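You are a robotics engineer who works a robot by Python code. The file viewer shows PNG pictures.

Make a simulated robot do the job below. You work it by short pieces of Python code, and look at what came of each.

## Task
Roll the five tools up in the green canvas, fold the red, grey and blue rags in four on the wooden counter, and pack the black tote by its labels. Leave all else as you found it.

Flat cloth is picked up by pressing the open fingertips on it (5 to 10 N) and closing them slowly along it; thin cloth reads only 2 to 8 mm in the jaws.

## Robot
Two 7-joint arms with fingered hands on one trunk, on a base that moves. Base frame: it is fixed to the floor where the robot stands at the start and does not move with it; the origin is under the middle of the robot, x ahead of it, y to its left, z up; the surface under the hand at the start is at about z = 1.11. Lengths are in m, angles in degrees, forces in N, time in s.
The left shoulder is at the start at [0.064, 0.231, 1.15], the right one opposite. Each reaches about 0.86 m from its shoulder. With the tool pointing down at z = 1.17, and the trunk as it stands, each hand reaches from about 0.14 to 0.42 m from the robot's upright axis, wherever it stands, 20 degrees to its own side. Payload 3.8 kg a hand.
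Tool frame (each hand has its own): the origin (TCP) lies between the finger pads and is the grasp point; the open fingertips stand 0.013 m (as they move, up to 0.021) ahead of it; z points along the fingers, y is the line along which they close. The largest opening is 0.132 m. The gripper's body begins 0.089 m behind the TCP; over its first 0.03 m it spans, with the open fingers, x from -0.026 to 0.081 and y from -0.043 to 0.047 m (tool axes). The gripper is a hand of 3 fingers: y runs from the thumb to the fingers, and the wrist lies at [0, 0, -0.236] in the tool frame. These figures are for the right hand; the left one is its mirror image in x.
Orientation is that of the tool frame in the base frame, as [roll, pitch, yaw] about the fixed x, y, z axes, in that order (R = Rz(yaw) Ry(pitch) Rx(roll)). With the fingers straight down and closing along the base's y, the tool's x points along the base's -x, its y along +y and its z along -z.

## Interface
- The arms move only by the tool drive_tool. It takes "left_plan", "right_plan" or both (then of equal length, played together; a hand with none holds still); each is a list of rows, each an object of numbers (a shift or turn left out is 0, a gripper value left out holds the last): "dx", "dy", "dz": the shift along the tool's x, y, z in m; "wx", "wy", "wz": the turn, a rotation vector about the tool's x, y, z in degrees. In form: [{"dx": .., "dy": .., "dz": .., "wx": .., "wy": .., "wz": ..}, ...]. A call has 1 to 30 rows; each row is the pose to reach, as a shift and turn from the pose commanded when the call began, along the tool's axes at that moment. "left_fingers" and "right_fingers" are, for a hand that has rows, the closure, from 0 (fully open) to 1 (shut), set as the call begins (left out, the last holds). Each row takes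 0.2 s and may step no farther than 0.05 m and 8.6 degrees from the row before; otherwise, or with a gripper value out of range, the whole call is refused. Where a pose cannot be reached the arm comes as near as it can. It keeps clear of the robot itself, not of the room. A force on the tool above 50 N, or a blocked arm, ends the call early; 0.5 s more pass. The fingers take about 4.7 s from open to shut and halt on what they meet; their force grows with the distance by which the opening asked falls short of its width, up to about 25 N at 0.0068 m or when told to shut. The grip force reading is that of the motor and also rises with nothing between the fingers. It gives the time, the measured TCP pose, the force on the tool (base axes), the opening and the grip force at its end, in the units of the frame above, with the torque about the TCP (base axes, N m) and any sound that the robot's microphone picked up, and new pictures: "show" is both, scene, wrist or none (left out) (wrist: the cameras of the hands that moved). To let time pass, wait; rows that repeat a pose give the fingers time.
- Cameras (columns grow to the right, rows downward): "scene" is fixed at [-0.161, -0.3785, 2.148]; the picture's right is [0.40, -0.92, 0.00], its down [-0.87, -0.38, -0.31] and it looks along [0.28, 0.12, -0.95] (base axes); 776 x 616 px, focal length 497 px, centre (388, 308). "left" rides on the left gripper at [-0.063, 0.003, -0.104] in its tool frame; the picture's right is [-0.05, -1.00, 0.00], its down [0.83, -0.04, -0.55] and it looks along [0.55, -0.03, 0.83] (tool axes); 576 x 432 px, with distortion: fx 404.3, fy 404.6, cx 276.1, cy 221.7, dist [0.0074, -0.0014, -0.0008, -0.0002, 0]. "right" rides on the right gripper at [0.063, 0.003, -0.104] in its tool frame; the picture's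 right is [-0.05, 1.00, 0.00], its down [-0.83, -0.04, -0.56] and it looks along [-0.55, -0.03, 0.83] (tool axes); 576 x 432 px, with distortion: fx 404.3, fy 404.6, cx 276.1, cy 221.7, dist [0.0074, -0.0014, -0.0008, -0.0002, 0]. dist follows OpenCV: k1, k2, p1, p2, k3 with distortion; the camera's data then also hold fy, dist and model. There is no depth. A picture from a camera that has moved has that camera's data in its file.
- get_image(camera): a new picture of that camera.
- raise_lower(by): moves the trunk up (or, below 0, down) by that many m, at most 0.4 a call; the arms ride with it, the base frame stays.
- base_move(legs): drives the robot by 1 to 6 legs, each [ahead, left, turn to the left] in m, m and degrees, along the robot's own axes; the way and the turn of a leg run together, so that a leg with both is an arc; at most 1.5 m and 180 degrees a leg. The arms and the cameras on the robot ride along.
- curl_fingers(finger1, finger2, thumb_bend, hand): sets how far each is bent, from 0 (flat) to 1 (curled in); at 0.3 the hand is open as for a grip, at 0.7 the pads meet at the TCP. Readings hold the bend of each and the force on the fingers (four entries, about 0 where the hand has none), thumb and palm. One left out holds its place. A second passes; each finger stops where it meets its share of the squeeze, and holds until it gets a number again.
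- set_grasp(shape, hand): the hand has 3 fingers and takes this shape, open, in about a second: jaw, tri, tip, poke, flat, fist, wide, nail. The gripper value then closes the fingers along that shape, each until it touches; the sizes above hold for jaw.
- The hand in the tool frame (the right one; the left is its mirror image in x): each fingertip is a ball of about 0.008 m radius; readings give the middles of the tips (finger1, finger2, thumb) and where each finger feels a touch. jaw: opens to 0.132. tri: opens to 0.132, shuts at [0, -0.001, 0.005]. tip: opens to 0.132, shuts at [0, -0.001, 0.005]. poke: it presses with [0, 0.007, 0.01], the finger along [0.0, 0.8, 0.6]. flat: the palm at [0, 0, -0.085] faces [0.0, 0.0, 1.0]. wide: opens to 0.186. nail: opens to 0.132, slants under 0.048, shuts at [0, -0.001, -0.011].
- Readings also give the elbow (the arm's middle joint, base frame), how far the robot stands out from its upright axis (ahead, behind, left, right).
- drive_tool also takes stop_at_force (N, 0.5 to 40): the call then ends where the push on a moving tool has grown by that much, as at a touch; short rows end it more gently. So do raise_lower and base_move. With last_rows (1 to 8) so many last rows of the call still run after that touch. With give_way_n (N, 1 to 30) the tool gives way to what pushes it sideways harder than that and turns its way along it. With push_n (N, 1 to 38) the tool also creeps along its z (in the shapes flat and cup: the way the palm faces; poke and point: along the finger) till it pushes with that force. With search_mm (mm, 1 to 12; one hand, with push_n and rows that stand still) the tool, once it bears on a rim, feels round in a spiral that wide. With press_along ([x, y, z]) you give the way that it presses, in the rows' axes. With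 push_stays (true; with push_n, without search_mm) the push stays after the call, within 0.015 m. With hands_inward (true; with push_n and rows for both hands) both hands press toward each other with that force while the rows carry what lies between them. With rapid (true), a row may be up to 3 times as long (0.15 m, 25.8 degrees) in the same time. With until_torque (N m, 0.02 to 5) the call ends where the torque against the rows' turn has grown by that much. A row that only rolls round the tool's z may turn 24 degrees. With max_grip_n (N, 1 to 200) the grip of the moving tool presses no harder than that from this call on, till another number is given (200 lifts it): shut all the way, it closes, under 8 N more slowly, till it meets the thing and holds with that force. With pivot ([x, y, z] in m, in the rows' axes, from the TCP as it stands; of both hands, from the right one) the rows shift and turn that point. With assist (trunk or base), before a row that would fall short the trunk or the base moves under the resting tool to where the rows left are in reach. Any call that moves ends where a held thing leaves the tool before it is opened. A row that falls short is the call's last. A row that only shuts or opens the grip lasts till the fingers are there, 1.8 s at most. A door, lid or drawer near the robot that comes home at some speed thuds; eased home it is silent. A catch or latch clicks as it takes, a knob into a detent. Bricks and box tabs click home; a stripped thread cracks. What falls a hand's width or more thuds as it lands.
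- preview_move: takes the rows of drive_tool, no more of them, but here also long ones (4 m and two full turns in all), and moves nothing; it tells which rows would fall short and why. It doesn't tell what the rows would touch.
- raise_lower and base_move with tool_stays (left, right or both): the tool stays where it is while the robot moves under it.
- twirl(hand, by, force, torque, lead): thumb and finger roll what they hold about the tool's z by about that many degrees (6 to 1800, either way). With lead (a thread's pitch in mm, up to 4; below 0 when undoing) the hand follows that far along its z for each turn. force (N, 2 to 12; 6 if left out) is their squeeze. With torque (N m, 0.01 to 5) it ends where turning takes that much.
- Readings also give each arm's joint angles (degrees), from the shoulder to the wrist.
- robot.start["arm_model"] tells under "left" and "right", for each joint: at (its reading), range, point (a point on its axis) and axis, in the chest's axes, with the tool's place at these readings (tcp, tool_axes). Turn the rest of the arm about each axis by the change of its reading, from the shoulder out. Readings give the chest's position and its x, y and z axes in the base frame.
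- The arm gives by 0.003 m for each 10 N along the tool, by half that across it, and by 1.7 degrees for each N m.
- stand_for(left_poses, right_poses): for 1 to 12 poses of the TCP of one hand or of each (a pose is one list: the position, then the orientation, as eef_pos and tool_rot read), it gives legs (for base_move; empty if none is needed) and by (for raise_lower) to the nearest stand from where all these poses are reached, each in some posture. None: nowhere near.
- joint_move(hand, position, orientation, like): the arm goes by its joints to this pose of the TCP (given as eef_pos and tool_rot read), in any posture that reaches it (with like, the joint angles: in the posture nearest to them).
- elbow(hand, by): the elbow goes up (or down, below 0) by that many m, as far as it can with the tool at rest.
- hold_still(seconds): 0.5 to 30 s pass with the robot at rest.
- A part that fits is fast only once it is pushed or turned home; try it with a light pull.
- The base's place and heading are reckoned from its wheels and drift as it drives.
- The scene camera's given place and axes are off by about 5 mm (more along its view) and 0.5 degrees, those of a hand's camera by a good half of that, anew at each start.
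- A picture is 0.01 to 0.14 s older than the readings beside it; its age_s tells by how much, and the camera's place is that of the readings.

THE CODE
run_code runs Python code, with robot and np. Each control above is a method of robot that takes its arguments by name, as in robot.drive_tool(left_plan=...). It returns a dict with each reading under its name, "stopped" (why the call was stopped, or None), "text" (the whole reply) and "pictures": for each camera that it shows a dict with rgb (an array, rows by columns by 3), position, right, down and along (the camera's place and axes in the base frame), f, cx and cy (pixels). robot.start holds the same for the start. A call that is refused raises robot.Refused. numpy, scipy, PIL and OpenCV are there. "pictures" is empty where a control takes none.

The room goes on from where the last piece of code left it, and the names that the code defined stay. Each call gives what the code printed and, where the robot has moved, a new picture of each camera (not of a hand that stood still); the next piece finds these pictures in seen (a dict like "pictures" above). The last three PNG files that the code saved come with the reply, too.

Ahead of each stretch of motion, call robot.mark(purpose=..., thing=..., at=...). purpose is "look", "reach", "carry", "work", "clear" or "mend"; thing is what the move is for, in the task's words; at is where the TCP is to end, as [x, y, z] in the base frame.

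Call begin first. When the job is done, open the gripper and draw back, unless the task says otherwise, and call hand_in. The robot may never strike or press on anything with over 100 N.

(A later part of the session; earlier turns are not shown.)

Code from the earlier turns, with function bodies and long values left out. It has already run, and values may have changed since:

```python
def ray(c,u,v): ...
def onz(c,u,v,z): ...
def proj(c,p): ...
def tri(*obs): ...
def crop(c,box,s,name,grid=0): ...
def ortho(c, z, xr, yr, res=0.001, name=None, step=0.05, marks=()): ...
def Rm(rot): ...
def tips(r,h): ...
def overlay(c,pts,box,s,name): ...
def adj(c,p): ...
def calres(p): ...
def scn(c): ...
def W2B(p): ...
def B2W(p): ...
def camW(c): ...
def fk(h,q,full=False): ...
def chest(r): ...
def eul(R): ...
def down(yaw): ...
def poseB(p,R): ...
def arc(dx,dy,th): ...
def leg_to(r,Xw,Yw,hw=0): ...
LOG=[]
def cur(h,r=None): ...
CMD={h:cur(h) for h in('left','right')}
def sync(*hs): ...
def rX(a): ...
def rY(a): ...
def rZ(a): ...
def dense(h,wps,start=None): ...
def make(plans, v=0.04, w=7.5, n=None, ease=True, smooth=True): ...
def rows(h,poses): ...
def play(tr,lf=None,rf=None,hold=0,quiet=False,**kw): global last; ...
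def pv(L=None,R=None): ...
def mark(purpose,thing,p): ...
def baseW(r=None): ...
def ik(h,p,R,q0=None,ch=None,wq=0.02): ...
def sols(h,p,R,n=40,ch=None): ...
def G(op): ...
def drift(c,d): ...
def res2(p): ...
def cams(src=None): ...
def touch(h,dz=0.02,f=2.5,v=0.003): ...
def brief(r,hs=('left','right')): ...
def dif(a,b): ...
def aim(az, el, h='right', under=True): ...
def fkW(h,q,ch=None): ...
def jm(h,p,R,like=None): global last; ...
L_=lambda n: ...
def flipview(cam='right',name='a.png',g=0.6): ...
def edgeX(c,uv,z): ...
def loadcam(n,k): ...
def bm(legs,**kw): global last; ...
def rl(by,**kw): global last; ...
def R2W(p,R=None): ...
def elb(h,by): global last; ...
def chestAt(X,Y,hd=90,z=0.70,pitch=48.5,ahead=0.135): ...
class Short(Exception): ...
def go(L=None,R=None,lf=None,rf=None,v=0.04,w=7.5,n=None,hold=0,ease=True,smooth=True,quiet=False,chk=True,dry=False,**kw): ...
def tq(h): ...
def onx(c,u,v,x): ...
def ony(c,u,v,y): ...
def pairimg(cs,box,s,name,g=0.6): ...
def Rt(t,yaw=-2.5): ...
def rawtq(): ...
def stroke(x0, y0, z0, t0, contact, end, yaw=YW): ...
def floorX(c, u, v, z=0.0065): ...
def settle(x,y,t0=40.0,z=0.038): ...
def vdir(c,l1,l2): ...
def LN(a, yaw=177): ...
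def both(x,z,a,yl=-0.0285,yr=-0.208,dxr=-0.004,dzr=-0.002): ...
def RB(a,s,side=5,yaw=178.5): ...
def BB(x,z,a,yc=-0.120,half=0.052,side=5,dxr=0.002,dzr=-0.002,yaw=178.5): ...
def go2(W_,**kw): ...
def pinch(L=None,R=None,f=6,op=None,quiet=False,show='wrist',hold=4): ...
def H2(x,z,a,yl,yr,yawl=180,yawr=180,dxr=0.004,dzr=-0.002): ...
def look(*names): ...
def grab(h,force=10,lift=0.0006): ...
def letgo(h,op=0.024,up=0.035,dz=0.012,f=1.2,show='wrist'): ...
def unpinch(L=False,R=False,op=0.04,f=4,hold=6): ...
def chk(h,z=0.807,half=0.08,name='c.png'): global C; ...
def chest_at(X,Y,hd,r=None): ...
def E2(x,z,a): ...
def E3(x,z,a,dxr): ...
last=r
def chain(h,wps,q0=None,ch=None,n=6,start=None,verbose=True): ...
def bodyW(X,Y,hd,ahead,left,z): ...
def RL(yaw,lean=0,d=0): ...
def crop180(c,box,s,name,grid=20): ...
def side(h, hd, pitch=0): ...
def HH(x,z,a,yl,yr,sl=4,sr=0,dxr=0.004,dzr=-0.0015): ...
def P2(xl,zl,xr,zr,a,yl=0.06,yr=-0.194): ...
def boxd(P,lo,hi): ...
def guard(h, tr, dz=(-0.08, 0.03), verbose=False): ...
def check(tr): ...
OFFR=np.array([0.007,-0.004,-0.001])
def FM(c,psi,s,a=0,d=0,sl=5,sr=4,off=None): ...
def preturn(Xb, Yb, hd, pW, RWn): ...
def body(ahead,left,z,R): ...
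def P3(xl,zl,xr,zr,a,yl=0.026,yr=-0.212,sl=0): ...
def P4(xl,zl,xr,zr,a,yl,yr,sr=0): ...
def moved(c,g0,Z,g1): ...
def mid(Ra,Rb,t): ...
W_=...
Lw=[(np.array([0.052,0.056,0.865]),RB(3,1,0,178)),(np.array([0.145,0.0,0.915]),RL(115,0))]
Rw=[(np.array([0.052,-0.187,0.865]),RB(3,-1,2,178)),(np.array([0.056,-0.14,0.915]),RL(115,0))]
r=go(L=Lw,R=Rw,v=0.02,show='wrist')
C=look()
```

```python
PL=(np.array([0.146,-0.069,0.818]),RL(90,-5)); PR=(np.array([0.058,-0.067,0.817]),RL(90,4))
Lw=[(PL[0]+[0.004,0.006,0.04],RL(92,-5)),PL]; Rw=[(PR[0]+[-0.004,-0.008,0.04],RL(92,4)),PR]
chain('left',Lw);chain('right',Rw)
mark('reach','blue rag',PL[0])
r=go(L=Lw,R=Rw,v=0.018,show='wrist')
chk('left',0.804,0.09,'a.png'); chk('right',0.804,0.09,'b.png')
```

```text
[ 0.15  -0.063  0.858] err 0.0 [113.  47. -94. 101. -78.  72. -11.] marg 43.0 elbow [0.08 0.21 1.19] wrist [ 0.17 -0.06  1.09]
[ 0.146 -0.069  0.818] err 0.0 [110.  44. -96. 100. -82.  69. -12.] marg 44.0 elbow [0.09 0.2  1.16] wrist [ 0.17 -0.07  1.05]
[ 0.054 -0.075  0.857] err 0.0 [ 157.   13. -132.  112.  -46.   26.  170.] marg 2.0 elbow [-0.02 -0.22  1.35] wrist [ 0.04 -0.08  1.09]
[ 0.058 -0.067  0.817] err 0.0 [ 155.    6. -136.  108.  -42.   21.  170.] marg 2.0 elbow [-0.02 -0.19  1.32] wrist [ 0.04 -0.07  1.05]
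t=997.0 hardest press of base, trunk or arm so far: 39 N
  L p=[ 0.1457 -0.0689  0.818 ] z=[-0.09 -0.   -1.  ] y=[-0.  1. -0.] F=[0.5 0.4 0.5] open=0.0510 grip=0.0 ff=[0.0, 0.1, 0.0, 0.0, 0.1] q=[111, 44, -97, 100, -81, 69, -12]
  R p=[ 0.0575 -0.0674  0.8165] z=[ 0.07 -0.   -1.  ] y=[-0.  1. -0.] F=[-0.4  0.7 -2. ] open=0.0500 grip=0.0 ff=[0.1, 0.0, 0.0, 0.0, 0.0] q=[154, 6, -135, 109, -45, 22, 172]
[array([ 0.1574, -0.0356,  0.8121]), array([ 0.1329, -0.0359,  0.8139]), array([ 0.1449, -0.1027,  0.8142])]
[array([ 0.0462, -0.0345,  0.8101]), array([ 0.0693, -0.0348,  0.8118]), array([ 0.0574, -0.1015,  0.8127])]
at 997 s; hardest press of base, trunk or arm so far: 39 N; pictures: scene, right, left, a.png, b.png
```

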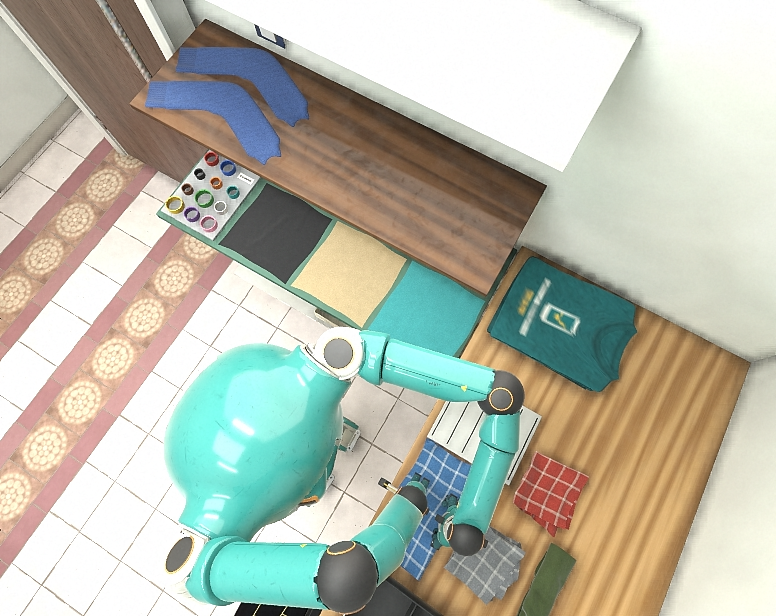

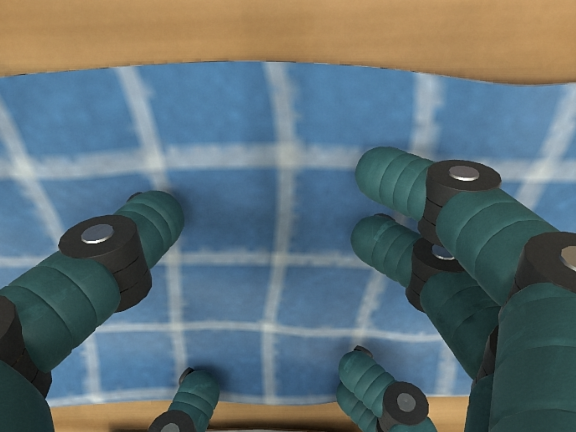

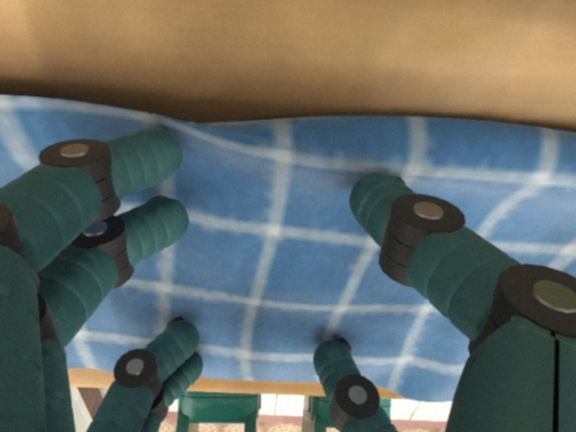

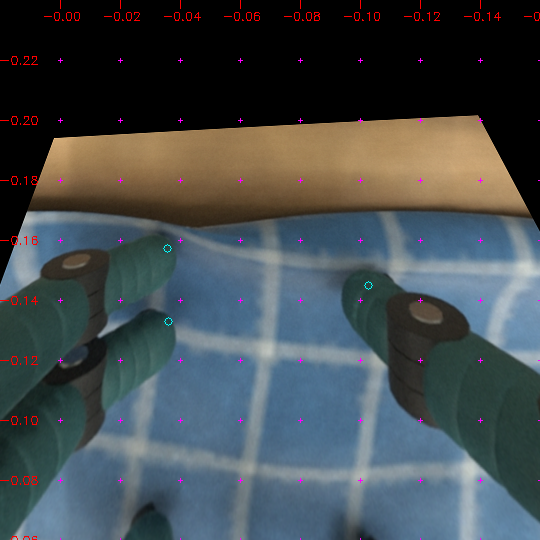

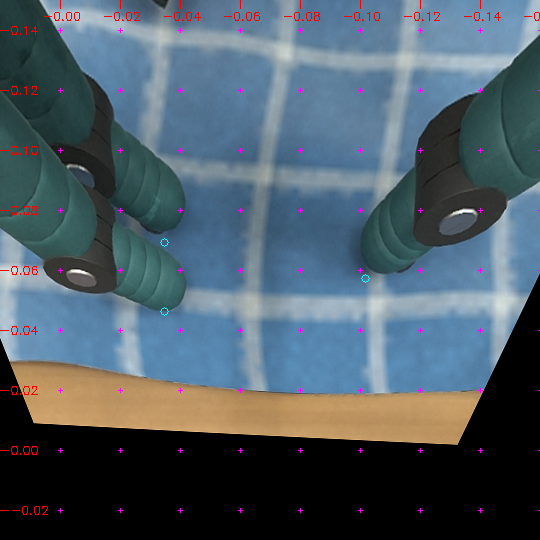

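```python
mark('work','blue rag',[0.146,-0.069,0.85])
r=pinch(True,True,f=7,hold=6)
r=go(L=[(CMD['left'][0]*[1,1,0]+[0,0,0.85],CMD['left'][1])],R=[(CMD['right'][0]*[1,1,0]+[0,0,0.849],CMD['right'][1])],v=0.01,show='wrist')
```

```text
pressed {'left': np.float64(0.8144), 'right': np.float64(0.8144)} {'left': 7.1, 'right': 7.3}
t=1002.5 hardest press of base, trunk or arm so far: 39 N
  L p=[ 0.1444 -0.0692  0.8146] z=[-0.09  0.   -1.  ] y=[-0.  1.  0.] F=[-1.3  1.3  7.3] open=0.0030 grip=25.0 ff=[0.1, 0.0, 0.1, 0.0, 0.0] q=[110, 44, -97, 100, -82, 68, -11]
  R p=[ 0.059  -0.0652  0.8146] z=[ 0.08  0.01 -1.  ] y=[-0.    1.    0.01] F=[1.5 2.8 7.3] open=0.0045 grip=25.3 ff=[0.0, 0.0, 0.0, 0.0, 0.0] q=[154, 6, -136, 108, -45, 21, 172]
t=1003.9 hardest press of base, trunk or arm so far: 39 N
  L p=[ 0.1446 -0.0688  0.8494] z=[-0.09 -0.   -1.  ] y=[-0.  1.  0.] F=[-1.7 -0.1  0.3] open=0.0000 grip=25.3 ff=[0.1, 0.0, 0.0, 0.0, 0.1] q=[113, 46, -95, 102, -79, 71, -12]
  R p=[ 0.0582 -0.0669  0.8473] z=[ 0.07  0.   -1.  ] y=[-0.  1. -0.] F=[ 1.9  1.  -2.3] open=0.0043 grip=25.0 ff=[0.1, 0.0, 0.1, 0.0, 0.1] q=[158, 9, -134, 110, -40, 24, 167]
at 1004 s; hardest press of base, trunk or arm so far: 39 N; pictures: scene, right, left
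```

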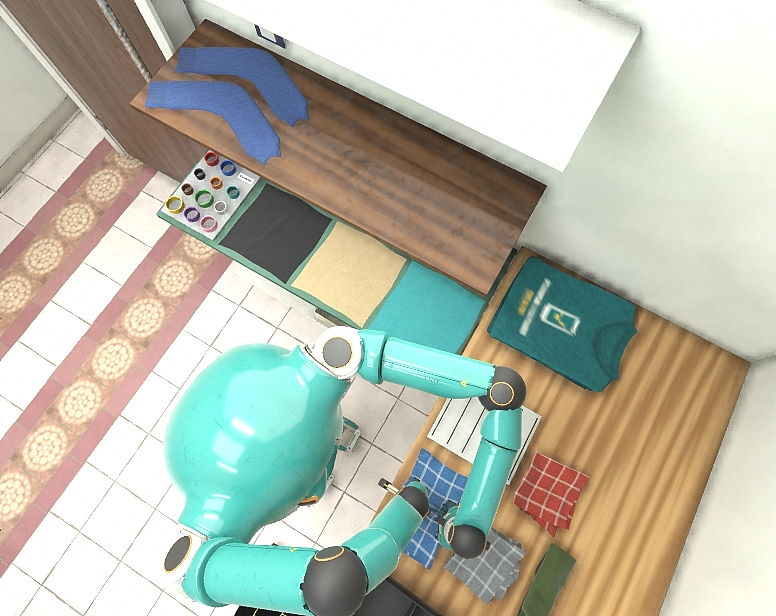

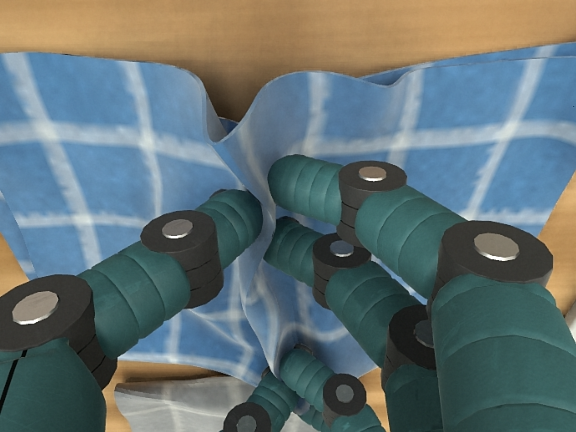

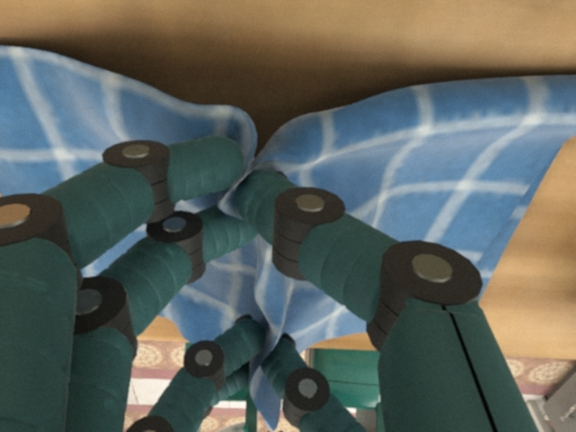

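```python
C=look()
crop(C['left'],(150,70,400,432),2.8,'a.png',20);crop(C['right'],(150,60,400,432),2.8,'b.png',20)
```

```text
at 1004 s; hardest press of base, trunk or arm so far: 39 N; pictures: a.png, b.png
```

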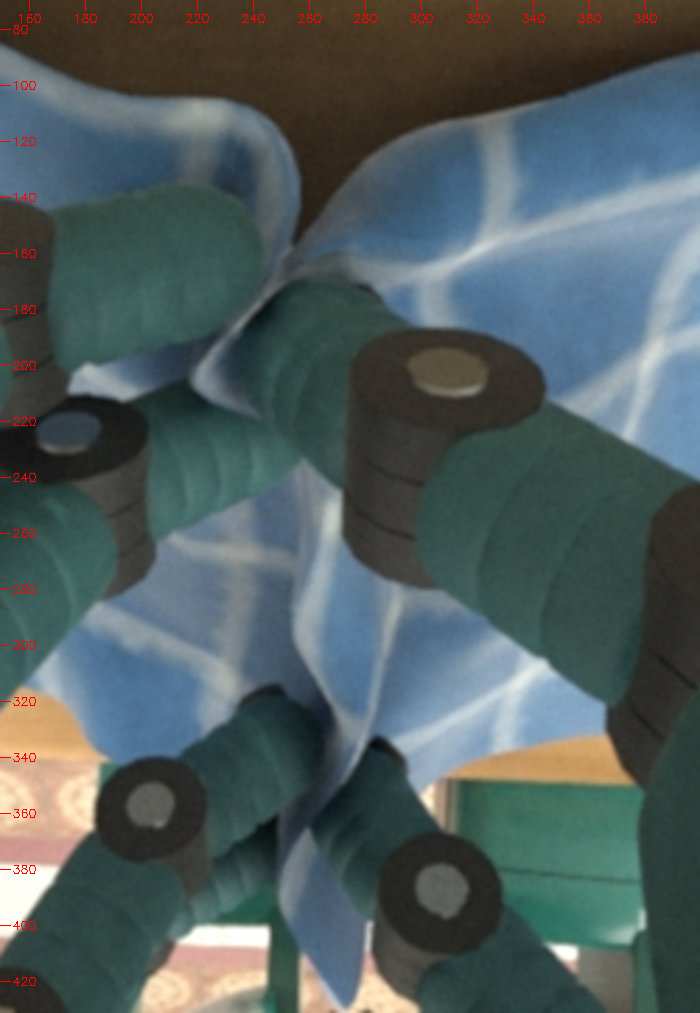

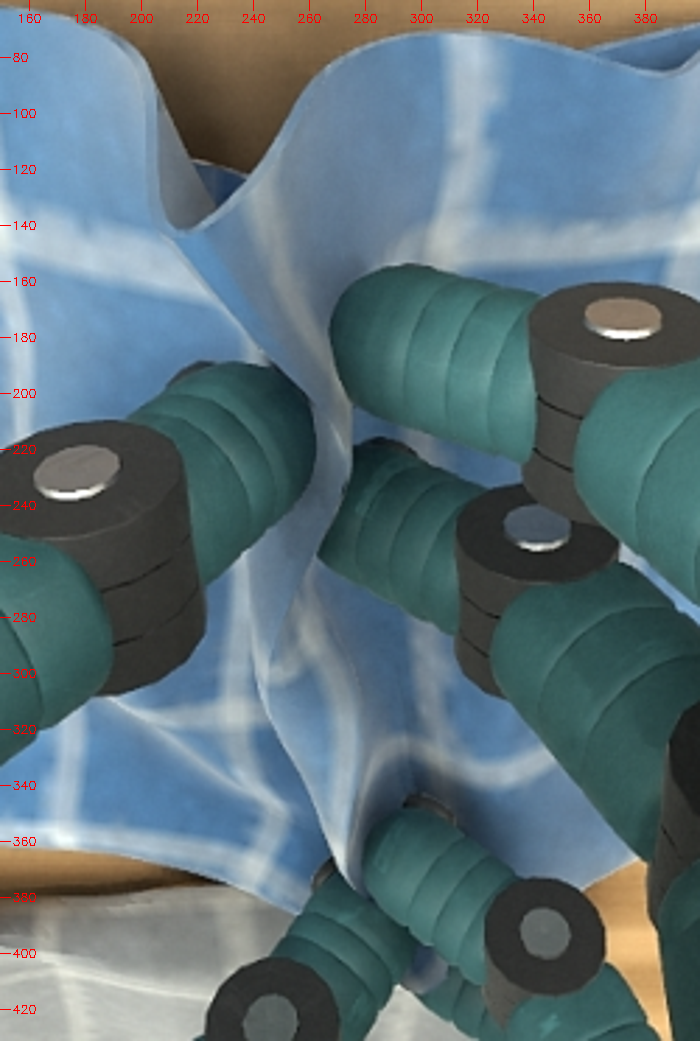

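```python
(a,Ra),(b,Rb)=CMD['left'],CMD['right']
print(a,b,(a+b)/2,np.linalg.norm(a-b)/2, OFFR)
of=np.array([0.0,0.002,-0.001]); s_=0.0428
for psi,d,y0,y1 in [(96,-84,-0.205,-0.09),(92,92,0.03,-0.09)]:
    u=np.array([np.cos(np.radians(d+180)),np.sin(np.radians(d+180)),0])
    c0=np.array([0.112,y0,0.955]); 
    W_=[FM([0.104,-0.07,0.92],92,s_,0,d,off=of),FM([0.108,(y0-0.07)/2,0.965],psi,s_,5,d,off=of),FM(c0,psi,s_,15,d,off=of),FM(c0+u*0.06+[0,0,-0.062],psi,s_,18,d,off=of),FM(c0+u*0.12+[0,0,-0.125],psi,s_,20,d,off=of)]
    print(psi,d);chain('left',[w[0] for w in W_]);chain('right',[w[1] for w in W_])
    go2(W_,v=0.02,dry=True)
```

```text
[ 0.1442 -0.0692  0.85  ] [ 0.0592 -0.0652  0.849 ] [ 0.1017 -0.0672  0.8495] 0.042558608143095075 [ 0.007 -0.004 -0.001]
96 -84
[ 0.147 -0.069  0.92 ] err 0.0 [119.  49. -91. 102. -72.  77. -11.] marg 38.0 elbow [0.08 0.21 1.22] wrist [ 0.17 -0.07  1.16]
[ 0.151 -0.133  0.965] err 0.0 [123.  43. -87.  95. -68.  77.  -7.] marg 38.0 elbow [0.08 0.17 1.23] wrist [ 0.17 -0.11  1.2 ]
[ 0.155 -0.201  0.955] err 0.0 [120.  38. -85.  92. -70.  68.  -6.] marg 47.0 elbow [0.09 0.15 1.21] wrist [ 0.17 -0.14  1.18]
[ 0.148 -0.141  0.893] err 0.0 [112.  48. -88. 103. -77.  59.  -7.] marg 41.0 elbow [0.08 0.21 1.18] wrist [ 0.16 -0.07  1.12]
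[ 0.142 -0.081  0.83 ] err 0.0 [103.  56. -92. 109. -83.  52. -12.] marg 35.0 elbow [0.07 0.27 1.15] wrist [0.15 0.   1.05]
[ 0.061 -0.069  0.919] err 0.0 [ 162.   19. -129.  111.  -38.   35.  162.] marg 8.0 elbow [-0.04 -0.25  1.38] wrist [ 0.04 -0.07  1.15]
[ 0.065 -0.14   0.964] err 0.0 [ 167.   29. -132.  117.  -40.   42.  154.] marg 3.0 elbow [-0.06 -0.3   1.41] wrist [ 0.05 -0.12  1.2 ]
[ 0.069 -0.207  0.954] err 0.0 [ 168.   29. -138.  121.  -47.   45.  156.] marg 2.0 elbow [-0.06 -0.3   1.41] wrist [ 0.05 -0.15  1.18]
[ 0.063 -0.148  0.892] err 0.0 [ 162.   13. -134.  113.  -46.   43.  164.] marg 8.0 elbow [-0.04 -0.22  1.37] wrist [ 0.04 -0.08  1.12]
[ 0.057 -0.088  0.829] err 0.0 [ 155.   -1. -132.  100.  -44.   45.  168.] marg 4.0 elbow [-0.03 -0.15  1.3 ] wrist [ 0.03 -0.01  1.05]
dry True 21
92 92
[ 0.147 -0.069  0.92 ] err 0.0 [119.  49. -91. 102. -72.  77. -11.] marg 38.0 elbow [0.08 0.21 1.22] wrist [ 0.17 -0.07  1.16]
[ 0.151 -0.019  0.965] err 0.0 [123.  55. -91. 103. -69.  86. -15.] marg 29.0 elbow [0.06 0.24 1.25] wrist [ 0.17 -0.04  1.2 ]
[0.155 0.031 0.955] err 0.0 [124.  56. -95. 103. -72.  92. -16.] marg 23.0 elbow [0.06 0.24 1.25] wrist [ 0.18 -0.03  1.18]
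[ 0.157 -0.028  0.893] err 0.0 [120.  41. -98.  95. -75.  89. -11.] marg 26.0 elbow [0.09 0.17 1.21] wrist [ 0.18 -0.1   1.12]
[ 0.159 -0.088  0.83 ] err 0.0 [ 115.   27. -100.   81.  -77.   87.   -9.] marg 28.0 elbow [0.1  0.09 1.16] wrist [ 0.18 -0.17  1.05]
[ 0.061 -0.069  0.919] err 0.0 [ 162.   19. -129.  111.  -38.   35.  162.] marg 8.0 elbow [-0.04 -0.25  1.38] wrist [ 0.04 -0.07  1.15]
[ 0.065 -0.019  0.964] err 0.0 [ 163.   21. -123.  104.  -34.   40.  160.] marg 7.0 elbow [-0.04 -0.25  1.39] wrist [ 0.05 -0.04  1.2 ]
[0.069 0.031 0.954] err 0.0 [ 159.   19. -121.  102.  -34.   31.  161.] marg 11.0 elbow [-0.03 -0.25  1.37] wrist [ 0.05 -0.03  1.18]
[ 0.071 -0.029  0.892] err 0.0 [ 155.   22. -131.  114.  -40.   14.  160.] marg 12.0 elbow [-0.01 -0.27  1.36] wrist [ 0.06 -0.1   1.12]
[ 0.073 -0.089  0.829] err 0.0 [ 149.   22. -142.  119.  -45.   -1.  156.] marg 5.0 elbow [ 0.02 -0.28  1.33] wrist [ 0.06 -0.17  1.05]
dry True 20
at 1004 s; hardest press of base, trunk or arm so far: 39 N; pictures: scene
```

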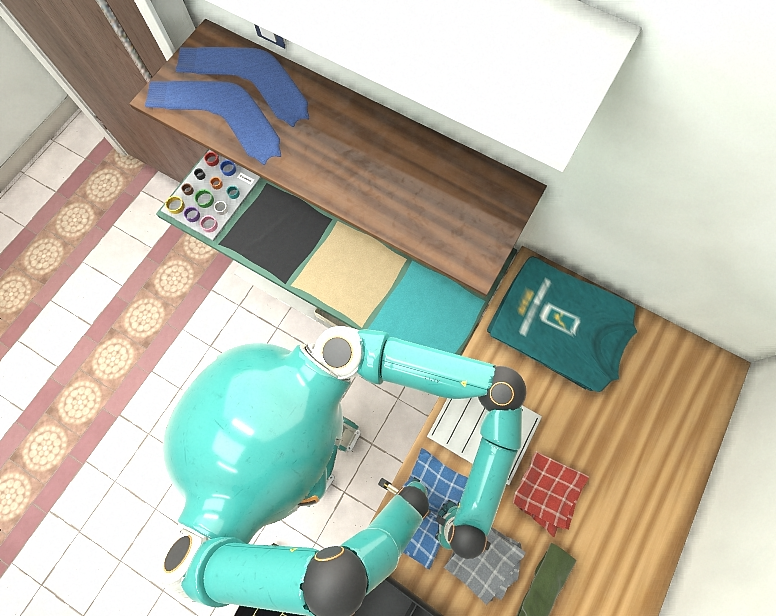

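```python
psi,d=96,-84; u=np.array([np.cos(np.radians(d+180)),np.sin(np.radians(d+180)),0])
c0=np.array([0.116,-0.195,0.958])
W_=[FM([0.104,-0.07,0.925],91,s_,0,d,off=of),FM([0.108,-0.11,0.97],94,s_,3,d,off=of),FM(c0,psi,s_,12,d,off=of)]
mark('work','blue rag',W_[-1][0][0])
r=go2(W_,v=0.022,hold=3,show='wrist')
C=look(); crop(C['scene'],(340,430,560,616),4,'a.png',20)
```

```text
t=1007.1 hardest press of base, trunk or arm so far: 39 N
  L p=[ 0.1587 -0.1904  0.9575] z=[-0.07 -0.21 -0.97] y=[-0.1   0.97 -0.2 ] F=[-2.5 -0.1  0.5] open=0.0000 grip=25.2 ff=[0.1, 0.0, 0.0, 0.0, 0.0] q=[121, 38, -86, 90, -69, 71, -7]
  R p=[ 0.0724 -0.1995  0.9552] z=[ 0.09 -0.19 -0.98] y=[-0.11  0.97 -0.2 ] F=[ 2.4  1.3 -2.2] open=0.0043 grip=25.2 ff=[0.0, 0.0, 0.0, 0.1, 0.1] q=[159, 39, -127, 121, -59, 53, 164]
at 1008 s; hardest press of base, trunk or arm so far: 39 N; pictures: scene, right, left, a.png
```

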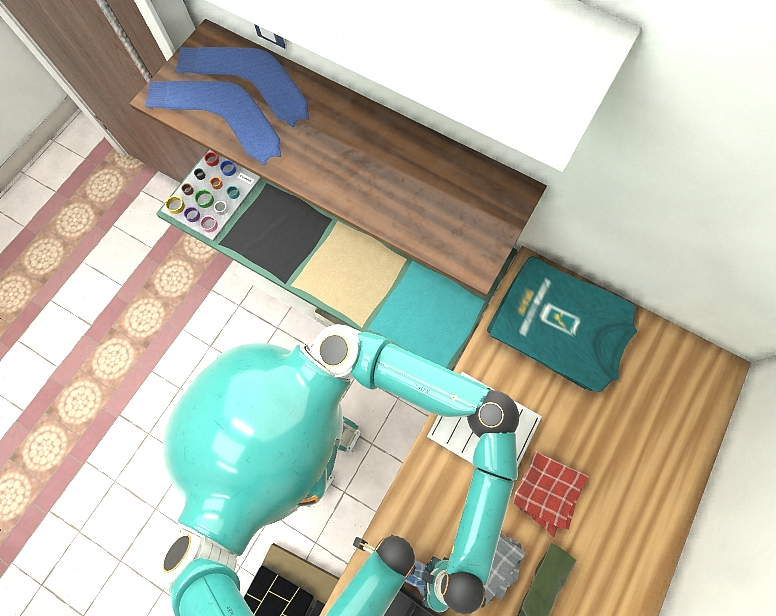

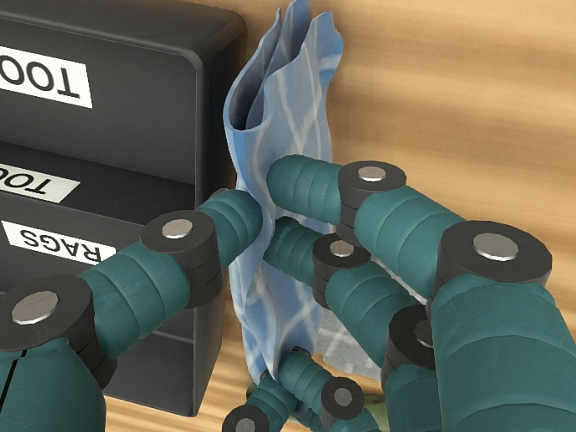

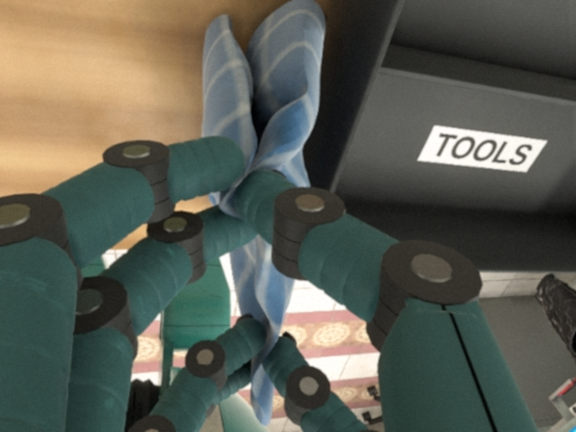

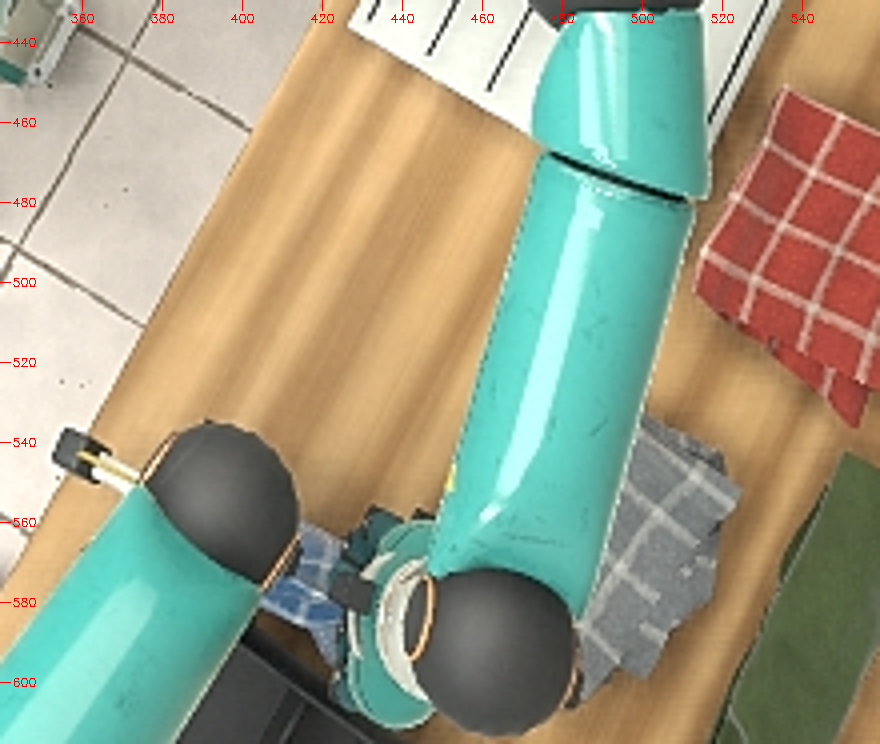

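```python
s_=0.042
W_=[FM(c0+u*0.062+[0,0,-0.066],psi,s_,17,d,off=of),FM(c0+u*0.127+[0,0,-0.129],psi,s_,20,d,off=of)]
mark('work','blue rag',W_[-1][0][0])
r=go2(W_,v=0.018,hold=1,show='wrist')
C=look(); crop(C['scene'],(340,430,560,616),4,'a.png',20)
```

```text
t=1011.0 hardest press of base, trunk or arm so far: 39 N
  L p=[ 0.1453 -0.0646  0.8285] z=[-0.05 -0.34 -0.94] y=[-0.1   0.94 -0.34] F=[-1.2 -0.1  0.9] open=0.0000 grip=24.8 ff=[0.1, 0.0, 0.1, 0.1, 0.0] q=[103, 59, -91, 110, -82, 52, -14]
  R p=[ 0.0599 -0.0733  0.8261] z=[ 0.11 -0.33 -0.94] y=[-0.1   0.94 -0.34] F=[ 0.7  0.7 -1.5] open=0.0043 grip=25.1 ff=[0.0, 0.0, 0.0, 0.0, 0.1] q=[151, 0, -127, 96, -50, 50, 173]
at 1011 s; hardest press of base, trunk or arm so far: 39 N; pictures: scene, right, left, a.png
```

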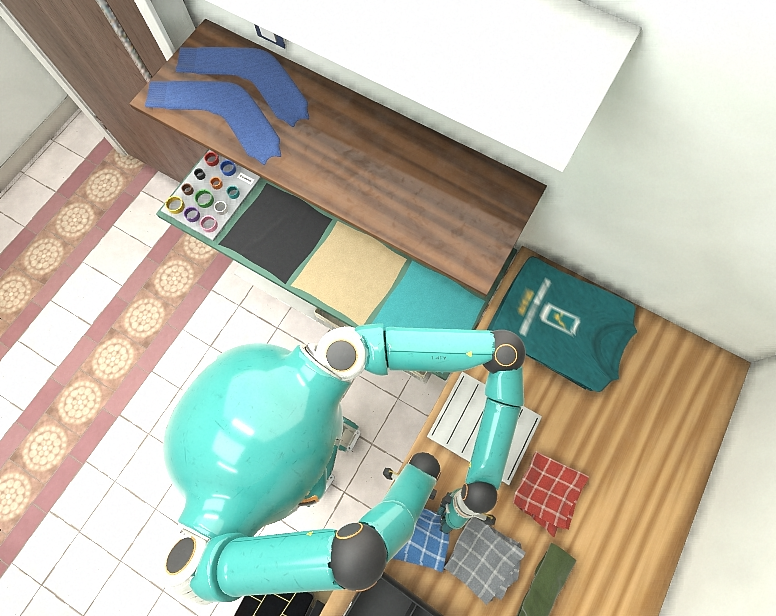

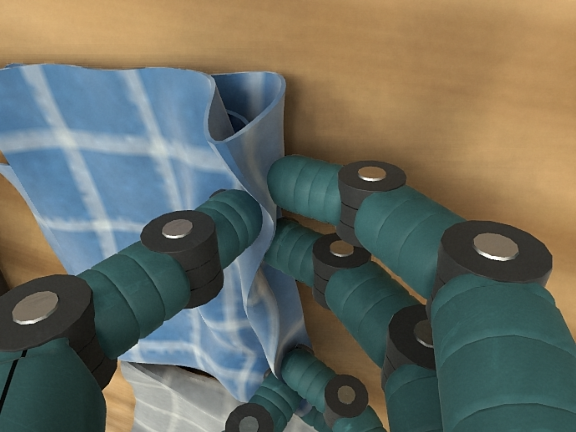

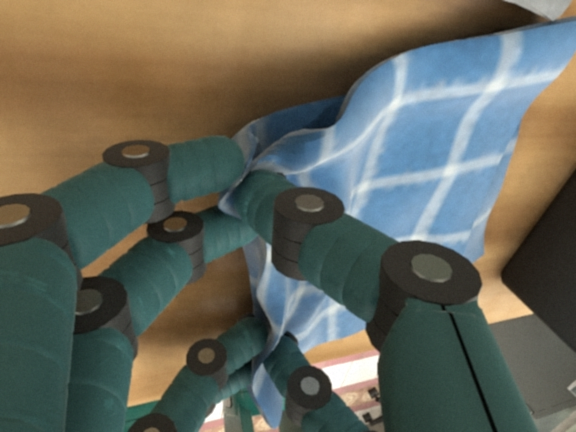

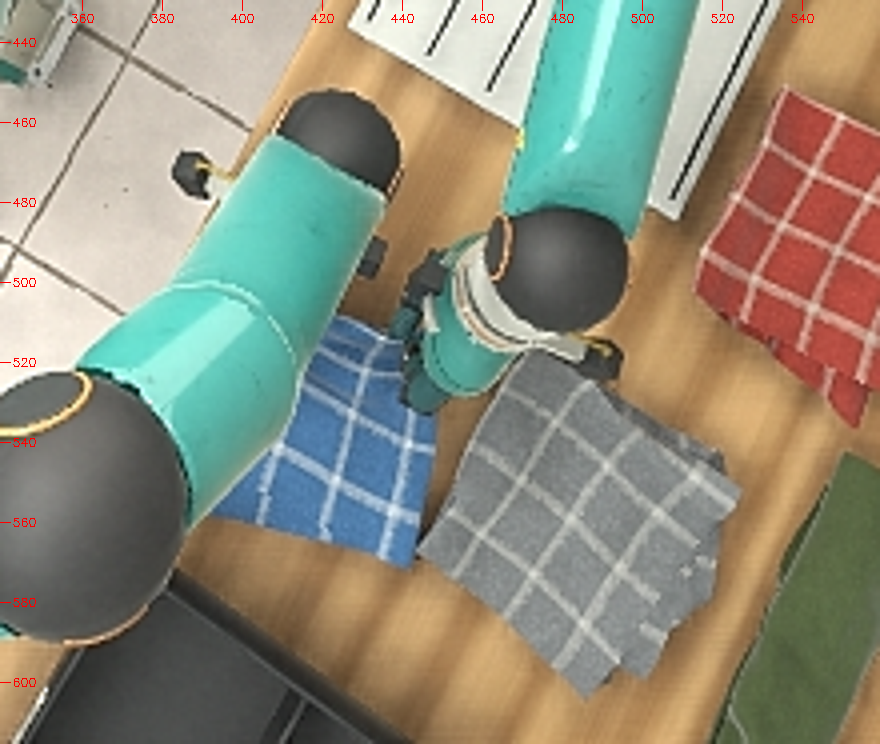

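```python
c1=c0+u*0.127+[0,0,-0.129]
mark('clear','blue rag',c1+[0.04,0,0.09])
w=FM(c1+u*0.003+[0,0,0.004],psi,s_,20,d,off=of)
r=go(L=[w[0]],R=[w[1]],lf=G(0.046),rf=G(0.046),n=2,hold=4,quiet=True)
W_=[FM(c1+u*0.008+[0,0,0.035],psi,s_+0.002,15,d,off=of),FM(c1+u*0.0+[0,0,0.09],psi,s_+0.008,0,d,off=of)]
r=go2(W_,v=0.018,hold=3,show='wrist')
C=look()
ortho(C['scene'],0.808,(-0.02,0.42),(-0.26,0.06),0.0005,'a.png',step=0.05)
ortho(C['left'],0.808,(-0.02,0.24),(-0.26,0.02),0.0004,'b.png',step=0.02)
ortho(C['right'],0.808,(-0.02,0.24),(-0.26,0.02),0.0004,'c.png',step=0.02)
```

```text
t=1014.3 hardest press of base, trunk or arm so far: 39 N
  L p=[ 0.1532 -0.0635  0.9189] z=[-0.09 -0.01 -1.  ] y=[-0.1   0.99  0.  ] F=[0.4 0.  0.3] open=0.0462 grip=0.0 ff=[0.0, 0.0, 0.0, 0.0, 0.0] q=[119, 50, -92, 101, -72, 77, -9]
  R p=[ 0.0518 -0.0737  0.9159] z=[ 0.07  0.01 -1.  ] y=[-0.11  0.99 -0.  ] F=[-0.7  0.9 -2.3] open=0.0462 grip=0.1 ff=[0.1, 0.0, 0.0, 0.0, 0.0] q=[158, 24, -123, 114, -51, 38, 169]
at 1014 s; hardest press of base, trunk or arm so far: 39 N; pictures: scene, right, left, a.png, b.png, c.png
```

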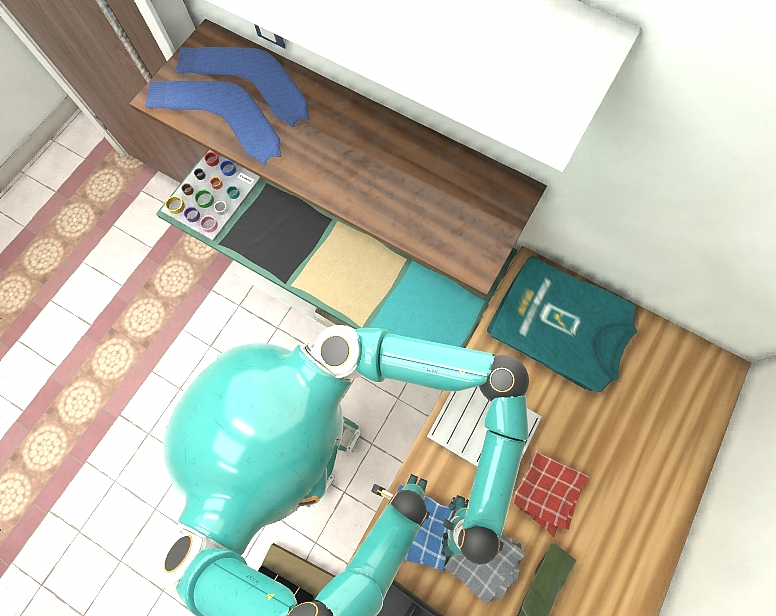

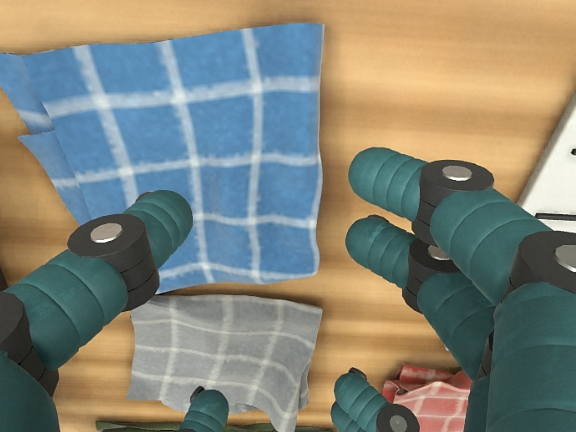

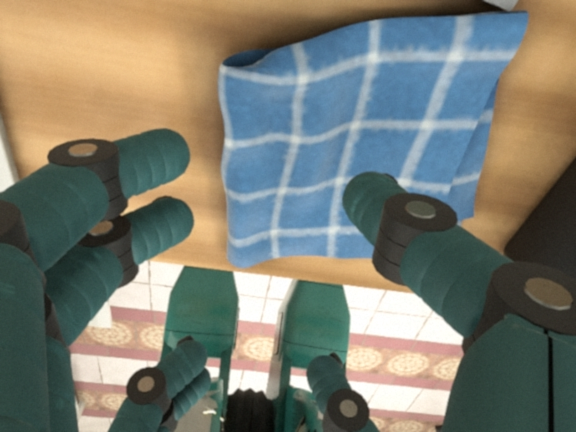

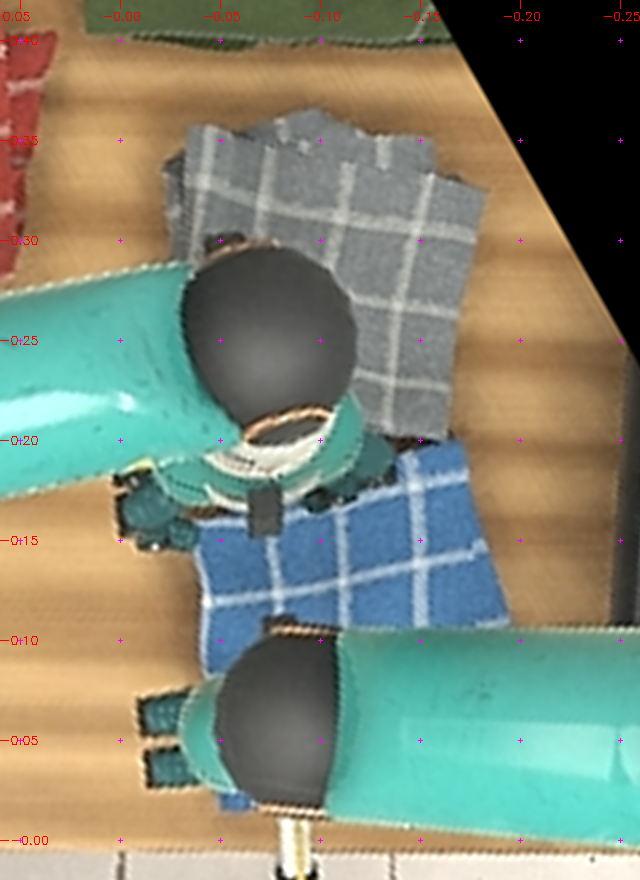

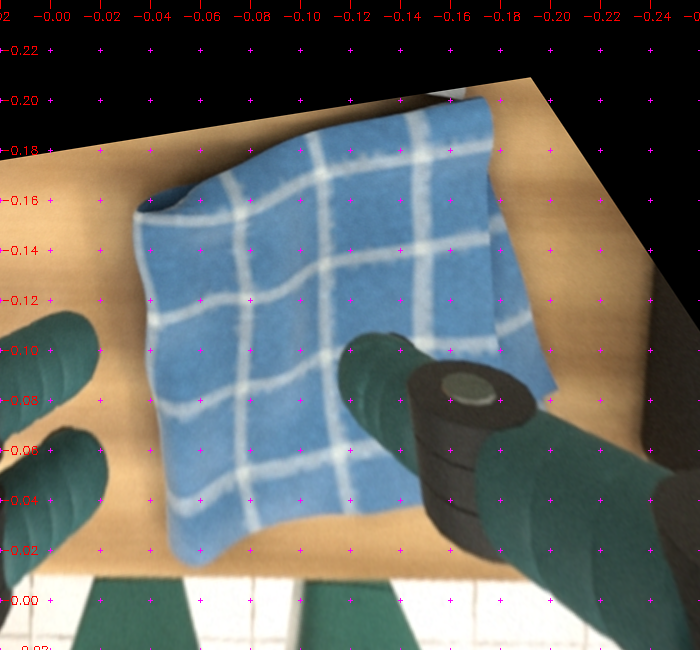

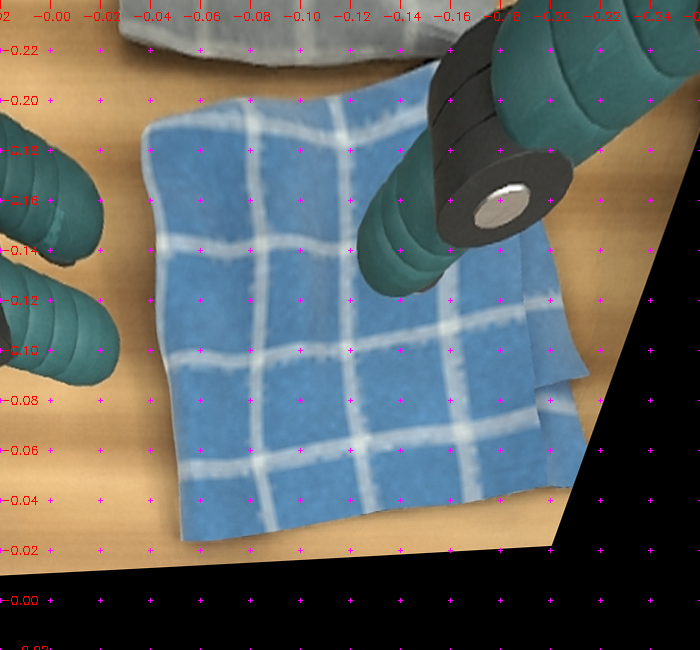

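```python
crop(C['right'],(0,20,200,280),4,'a.png',20);crop(C['left'],(380,0,576,260),4,'b.png',20)
Ch=cams(LOG[-4]['pictures']) if LOG[-4].get('pictures') else None
print([ (i,bool(LOG[i].get('pictures'))) for i in range(-6,0)])
if Ch: crop(Ch['right'],(200,0,380,200),5,'c.png',20)
```

```text
[(-6, True), (-5, True), (-4, True), (-3, True), (-2, False), (-1, True)]
at 1014 s; hardest press of base, trunk or arm so far: 39 N; pictures: a.png, b.png, c.png
```

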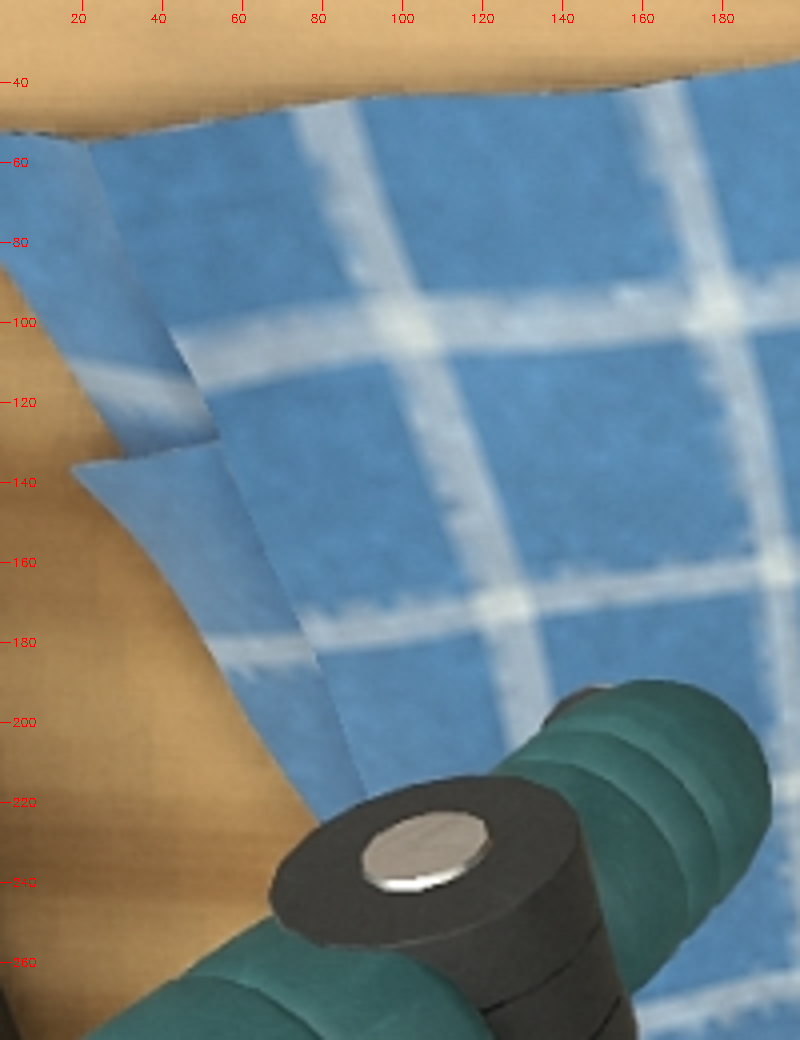

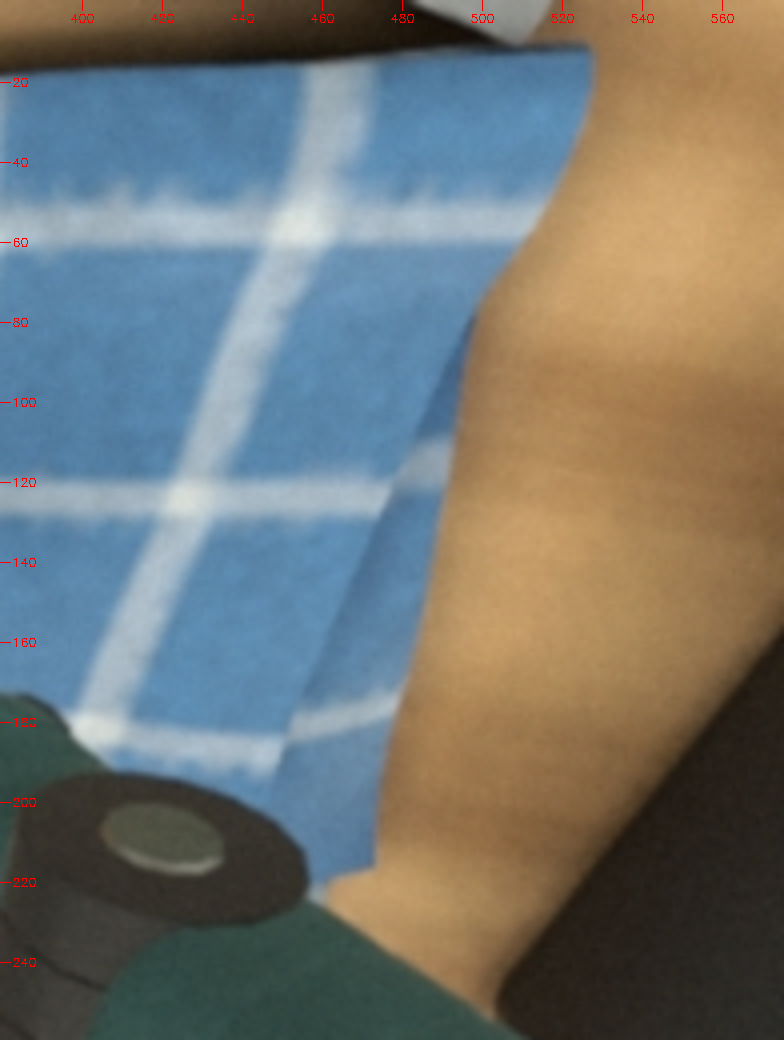

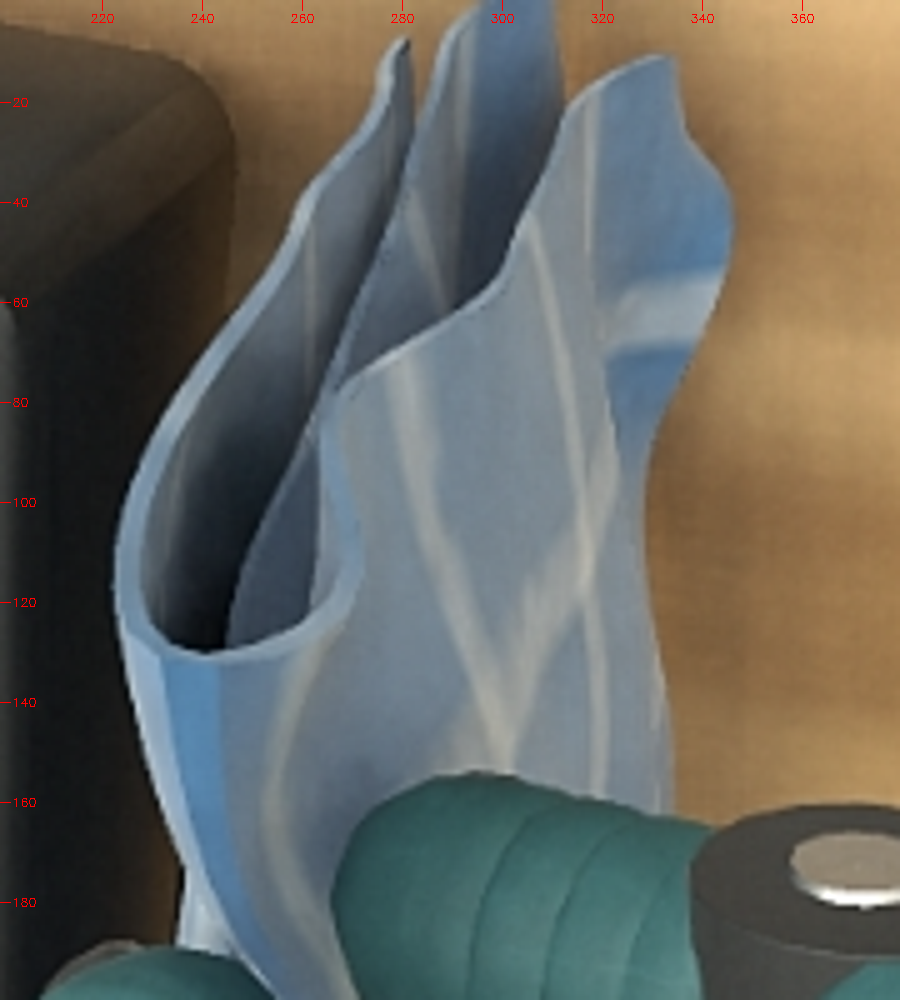

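```python
PL=(np.array([0.143,-0.045,0.819]),rZ(-85)@rY(-5)@rZ(85)@RL(95,-5,5)); PR=(np.array([0.059,-0.058,0.818]),rZ(-85)@rY(-5)@rZ(85)@RL(96,4,5))
Lw=[(PL[0]+[0.002,0,0.03],PL[1]),PL]; Rw=[(PR[0]+[-0.002,0,0.03],PR[1]),PR]
chain('left',Lw);chain('right',Rw)
mark('reach','blue rag',PL[0])
r=go(L=Lw,R=Rw,lf=G(0.036),rf=G(0.036),v=0.018,show='wrist')
chk('left',0.806,0.07,'a.png'); chk('right',0.806,0.07,'b.png')
```

```text
[ 0.145 -0.045  0.849] err 0.0 [111.  54. -94. 107. -80.  67. -10.] marg 37.0 elbow [0.07 0.25 1.18] wrist [ 0.16 -0.02  1.08]
[ 0.143 -0.045  0.819] err 0.0 [108.  52. -96. 106. -83.  64.  -9.] marg 38.0 elbow [0.08 0.24 1.16] wrist [ 0.16 -0.02  1.05]
[ 0.057 -0.058  0.848] err 0.0 [ 154.    9. -128.  106.  -49.   35.  170.] marg 2.0 elbow [-0.01 -0.2   1.33] wrist [ 0.04 -0.04  1.08]
[ 0.059 -0.058  0.818] err 0.0 [ 152.    5. -131.  104.  -48.   31.  170.] marg 2.0 elbow [-0.01 -0.19  1.31] wrist [ 0.04 -0.04  1.05]
t=1016.2 hardest press of base, trunk or arm so far: 39 N
  L p=[ 0.144  -0.0447  0.8188] z=[-0.08 -0.1  -0.99] y=[-0.08  0.99 -0.09] F=[0.3 0.4 0.4] open=0.0362 grip=0.0 ff=[0.0, 0.1, 0.0, 0.1, 0.0] q=[109, 52, -96, 106, -82, 64, -10]
  R p=[ 0.0579 -0.0596  0.8165] z=[ 0.08 -0.08 -0.99] y=[-0.11  0.99 -0.09] F=[-0.5  0.5 -1.5] open=0.0352 grip=0.0 ff=[0.5, 0.0, 0.1, 0.0, 0.1] q=[151, 6, -130, 104, -52, 32, 173]
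[array([ 0.1534, -0.0184,  0.8107]), array([ 0.1293, -0.0209,  0.813 ]), array([ 0.1463, -0.0714,  0.8174])]
[array([ 0.0435, -0.0364,  0.8085]), array([ 0.0674, -0.0333,  0.8101]), array([ 0.0607, -0.0865,  0.8156])]
at 1016 s; hardest press of base, trunk or arm so far: 39 N; pictures: scene, right, left, a.png, b.png
```

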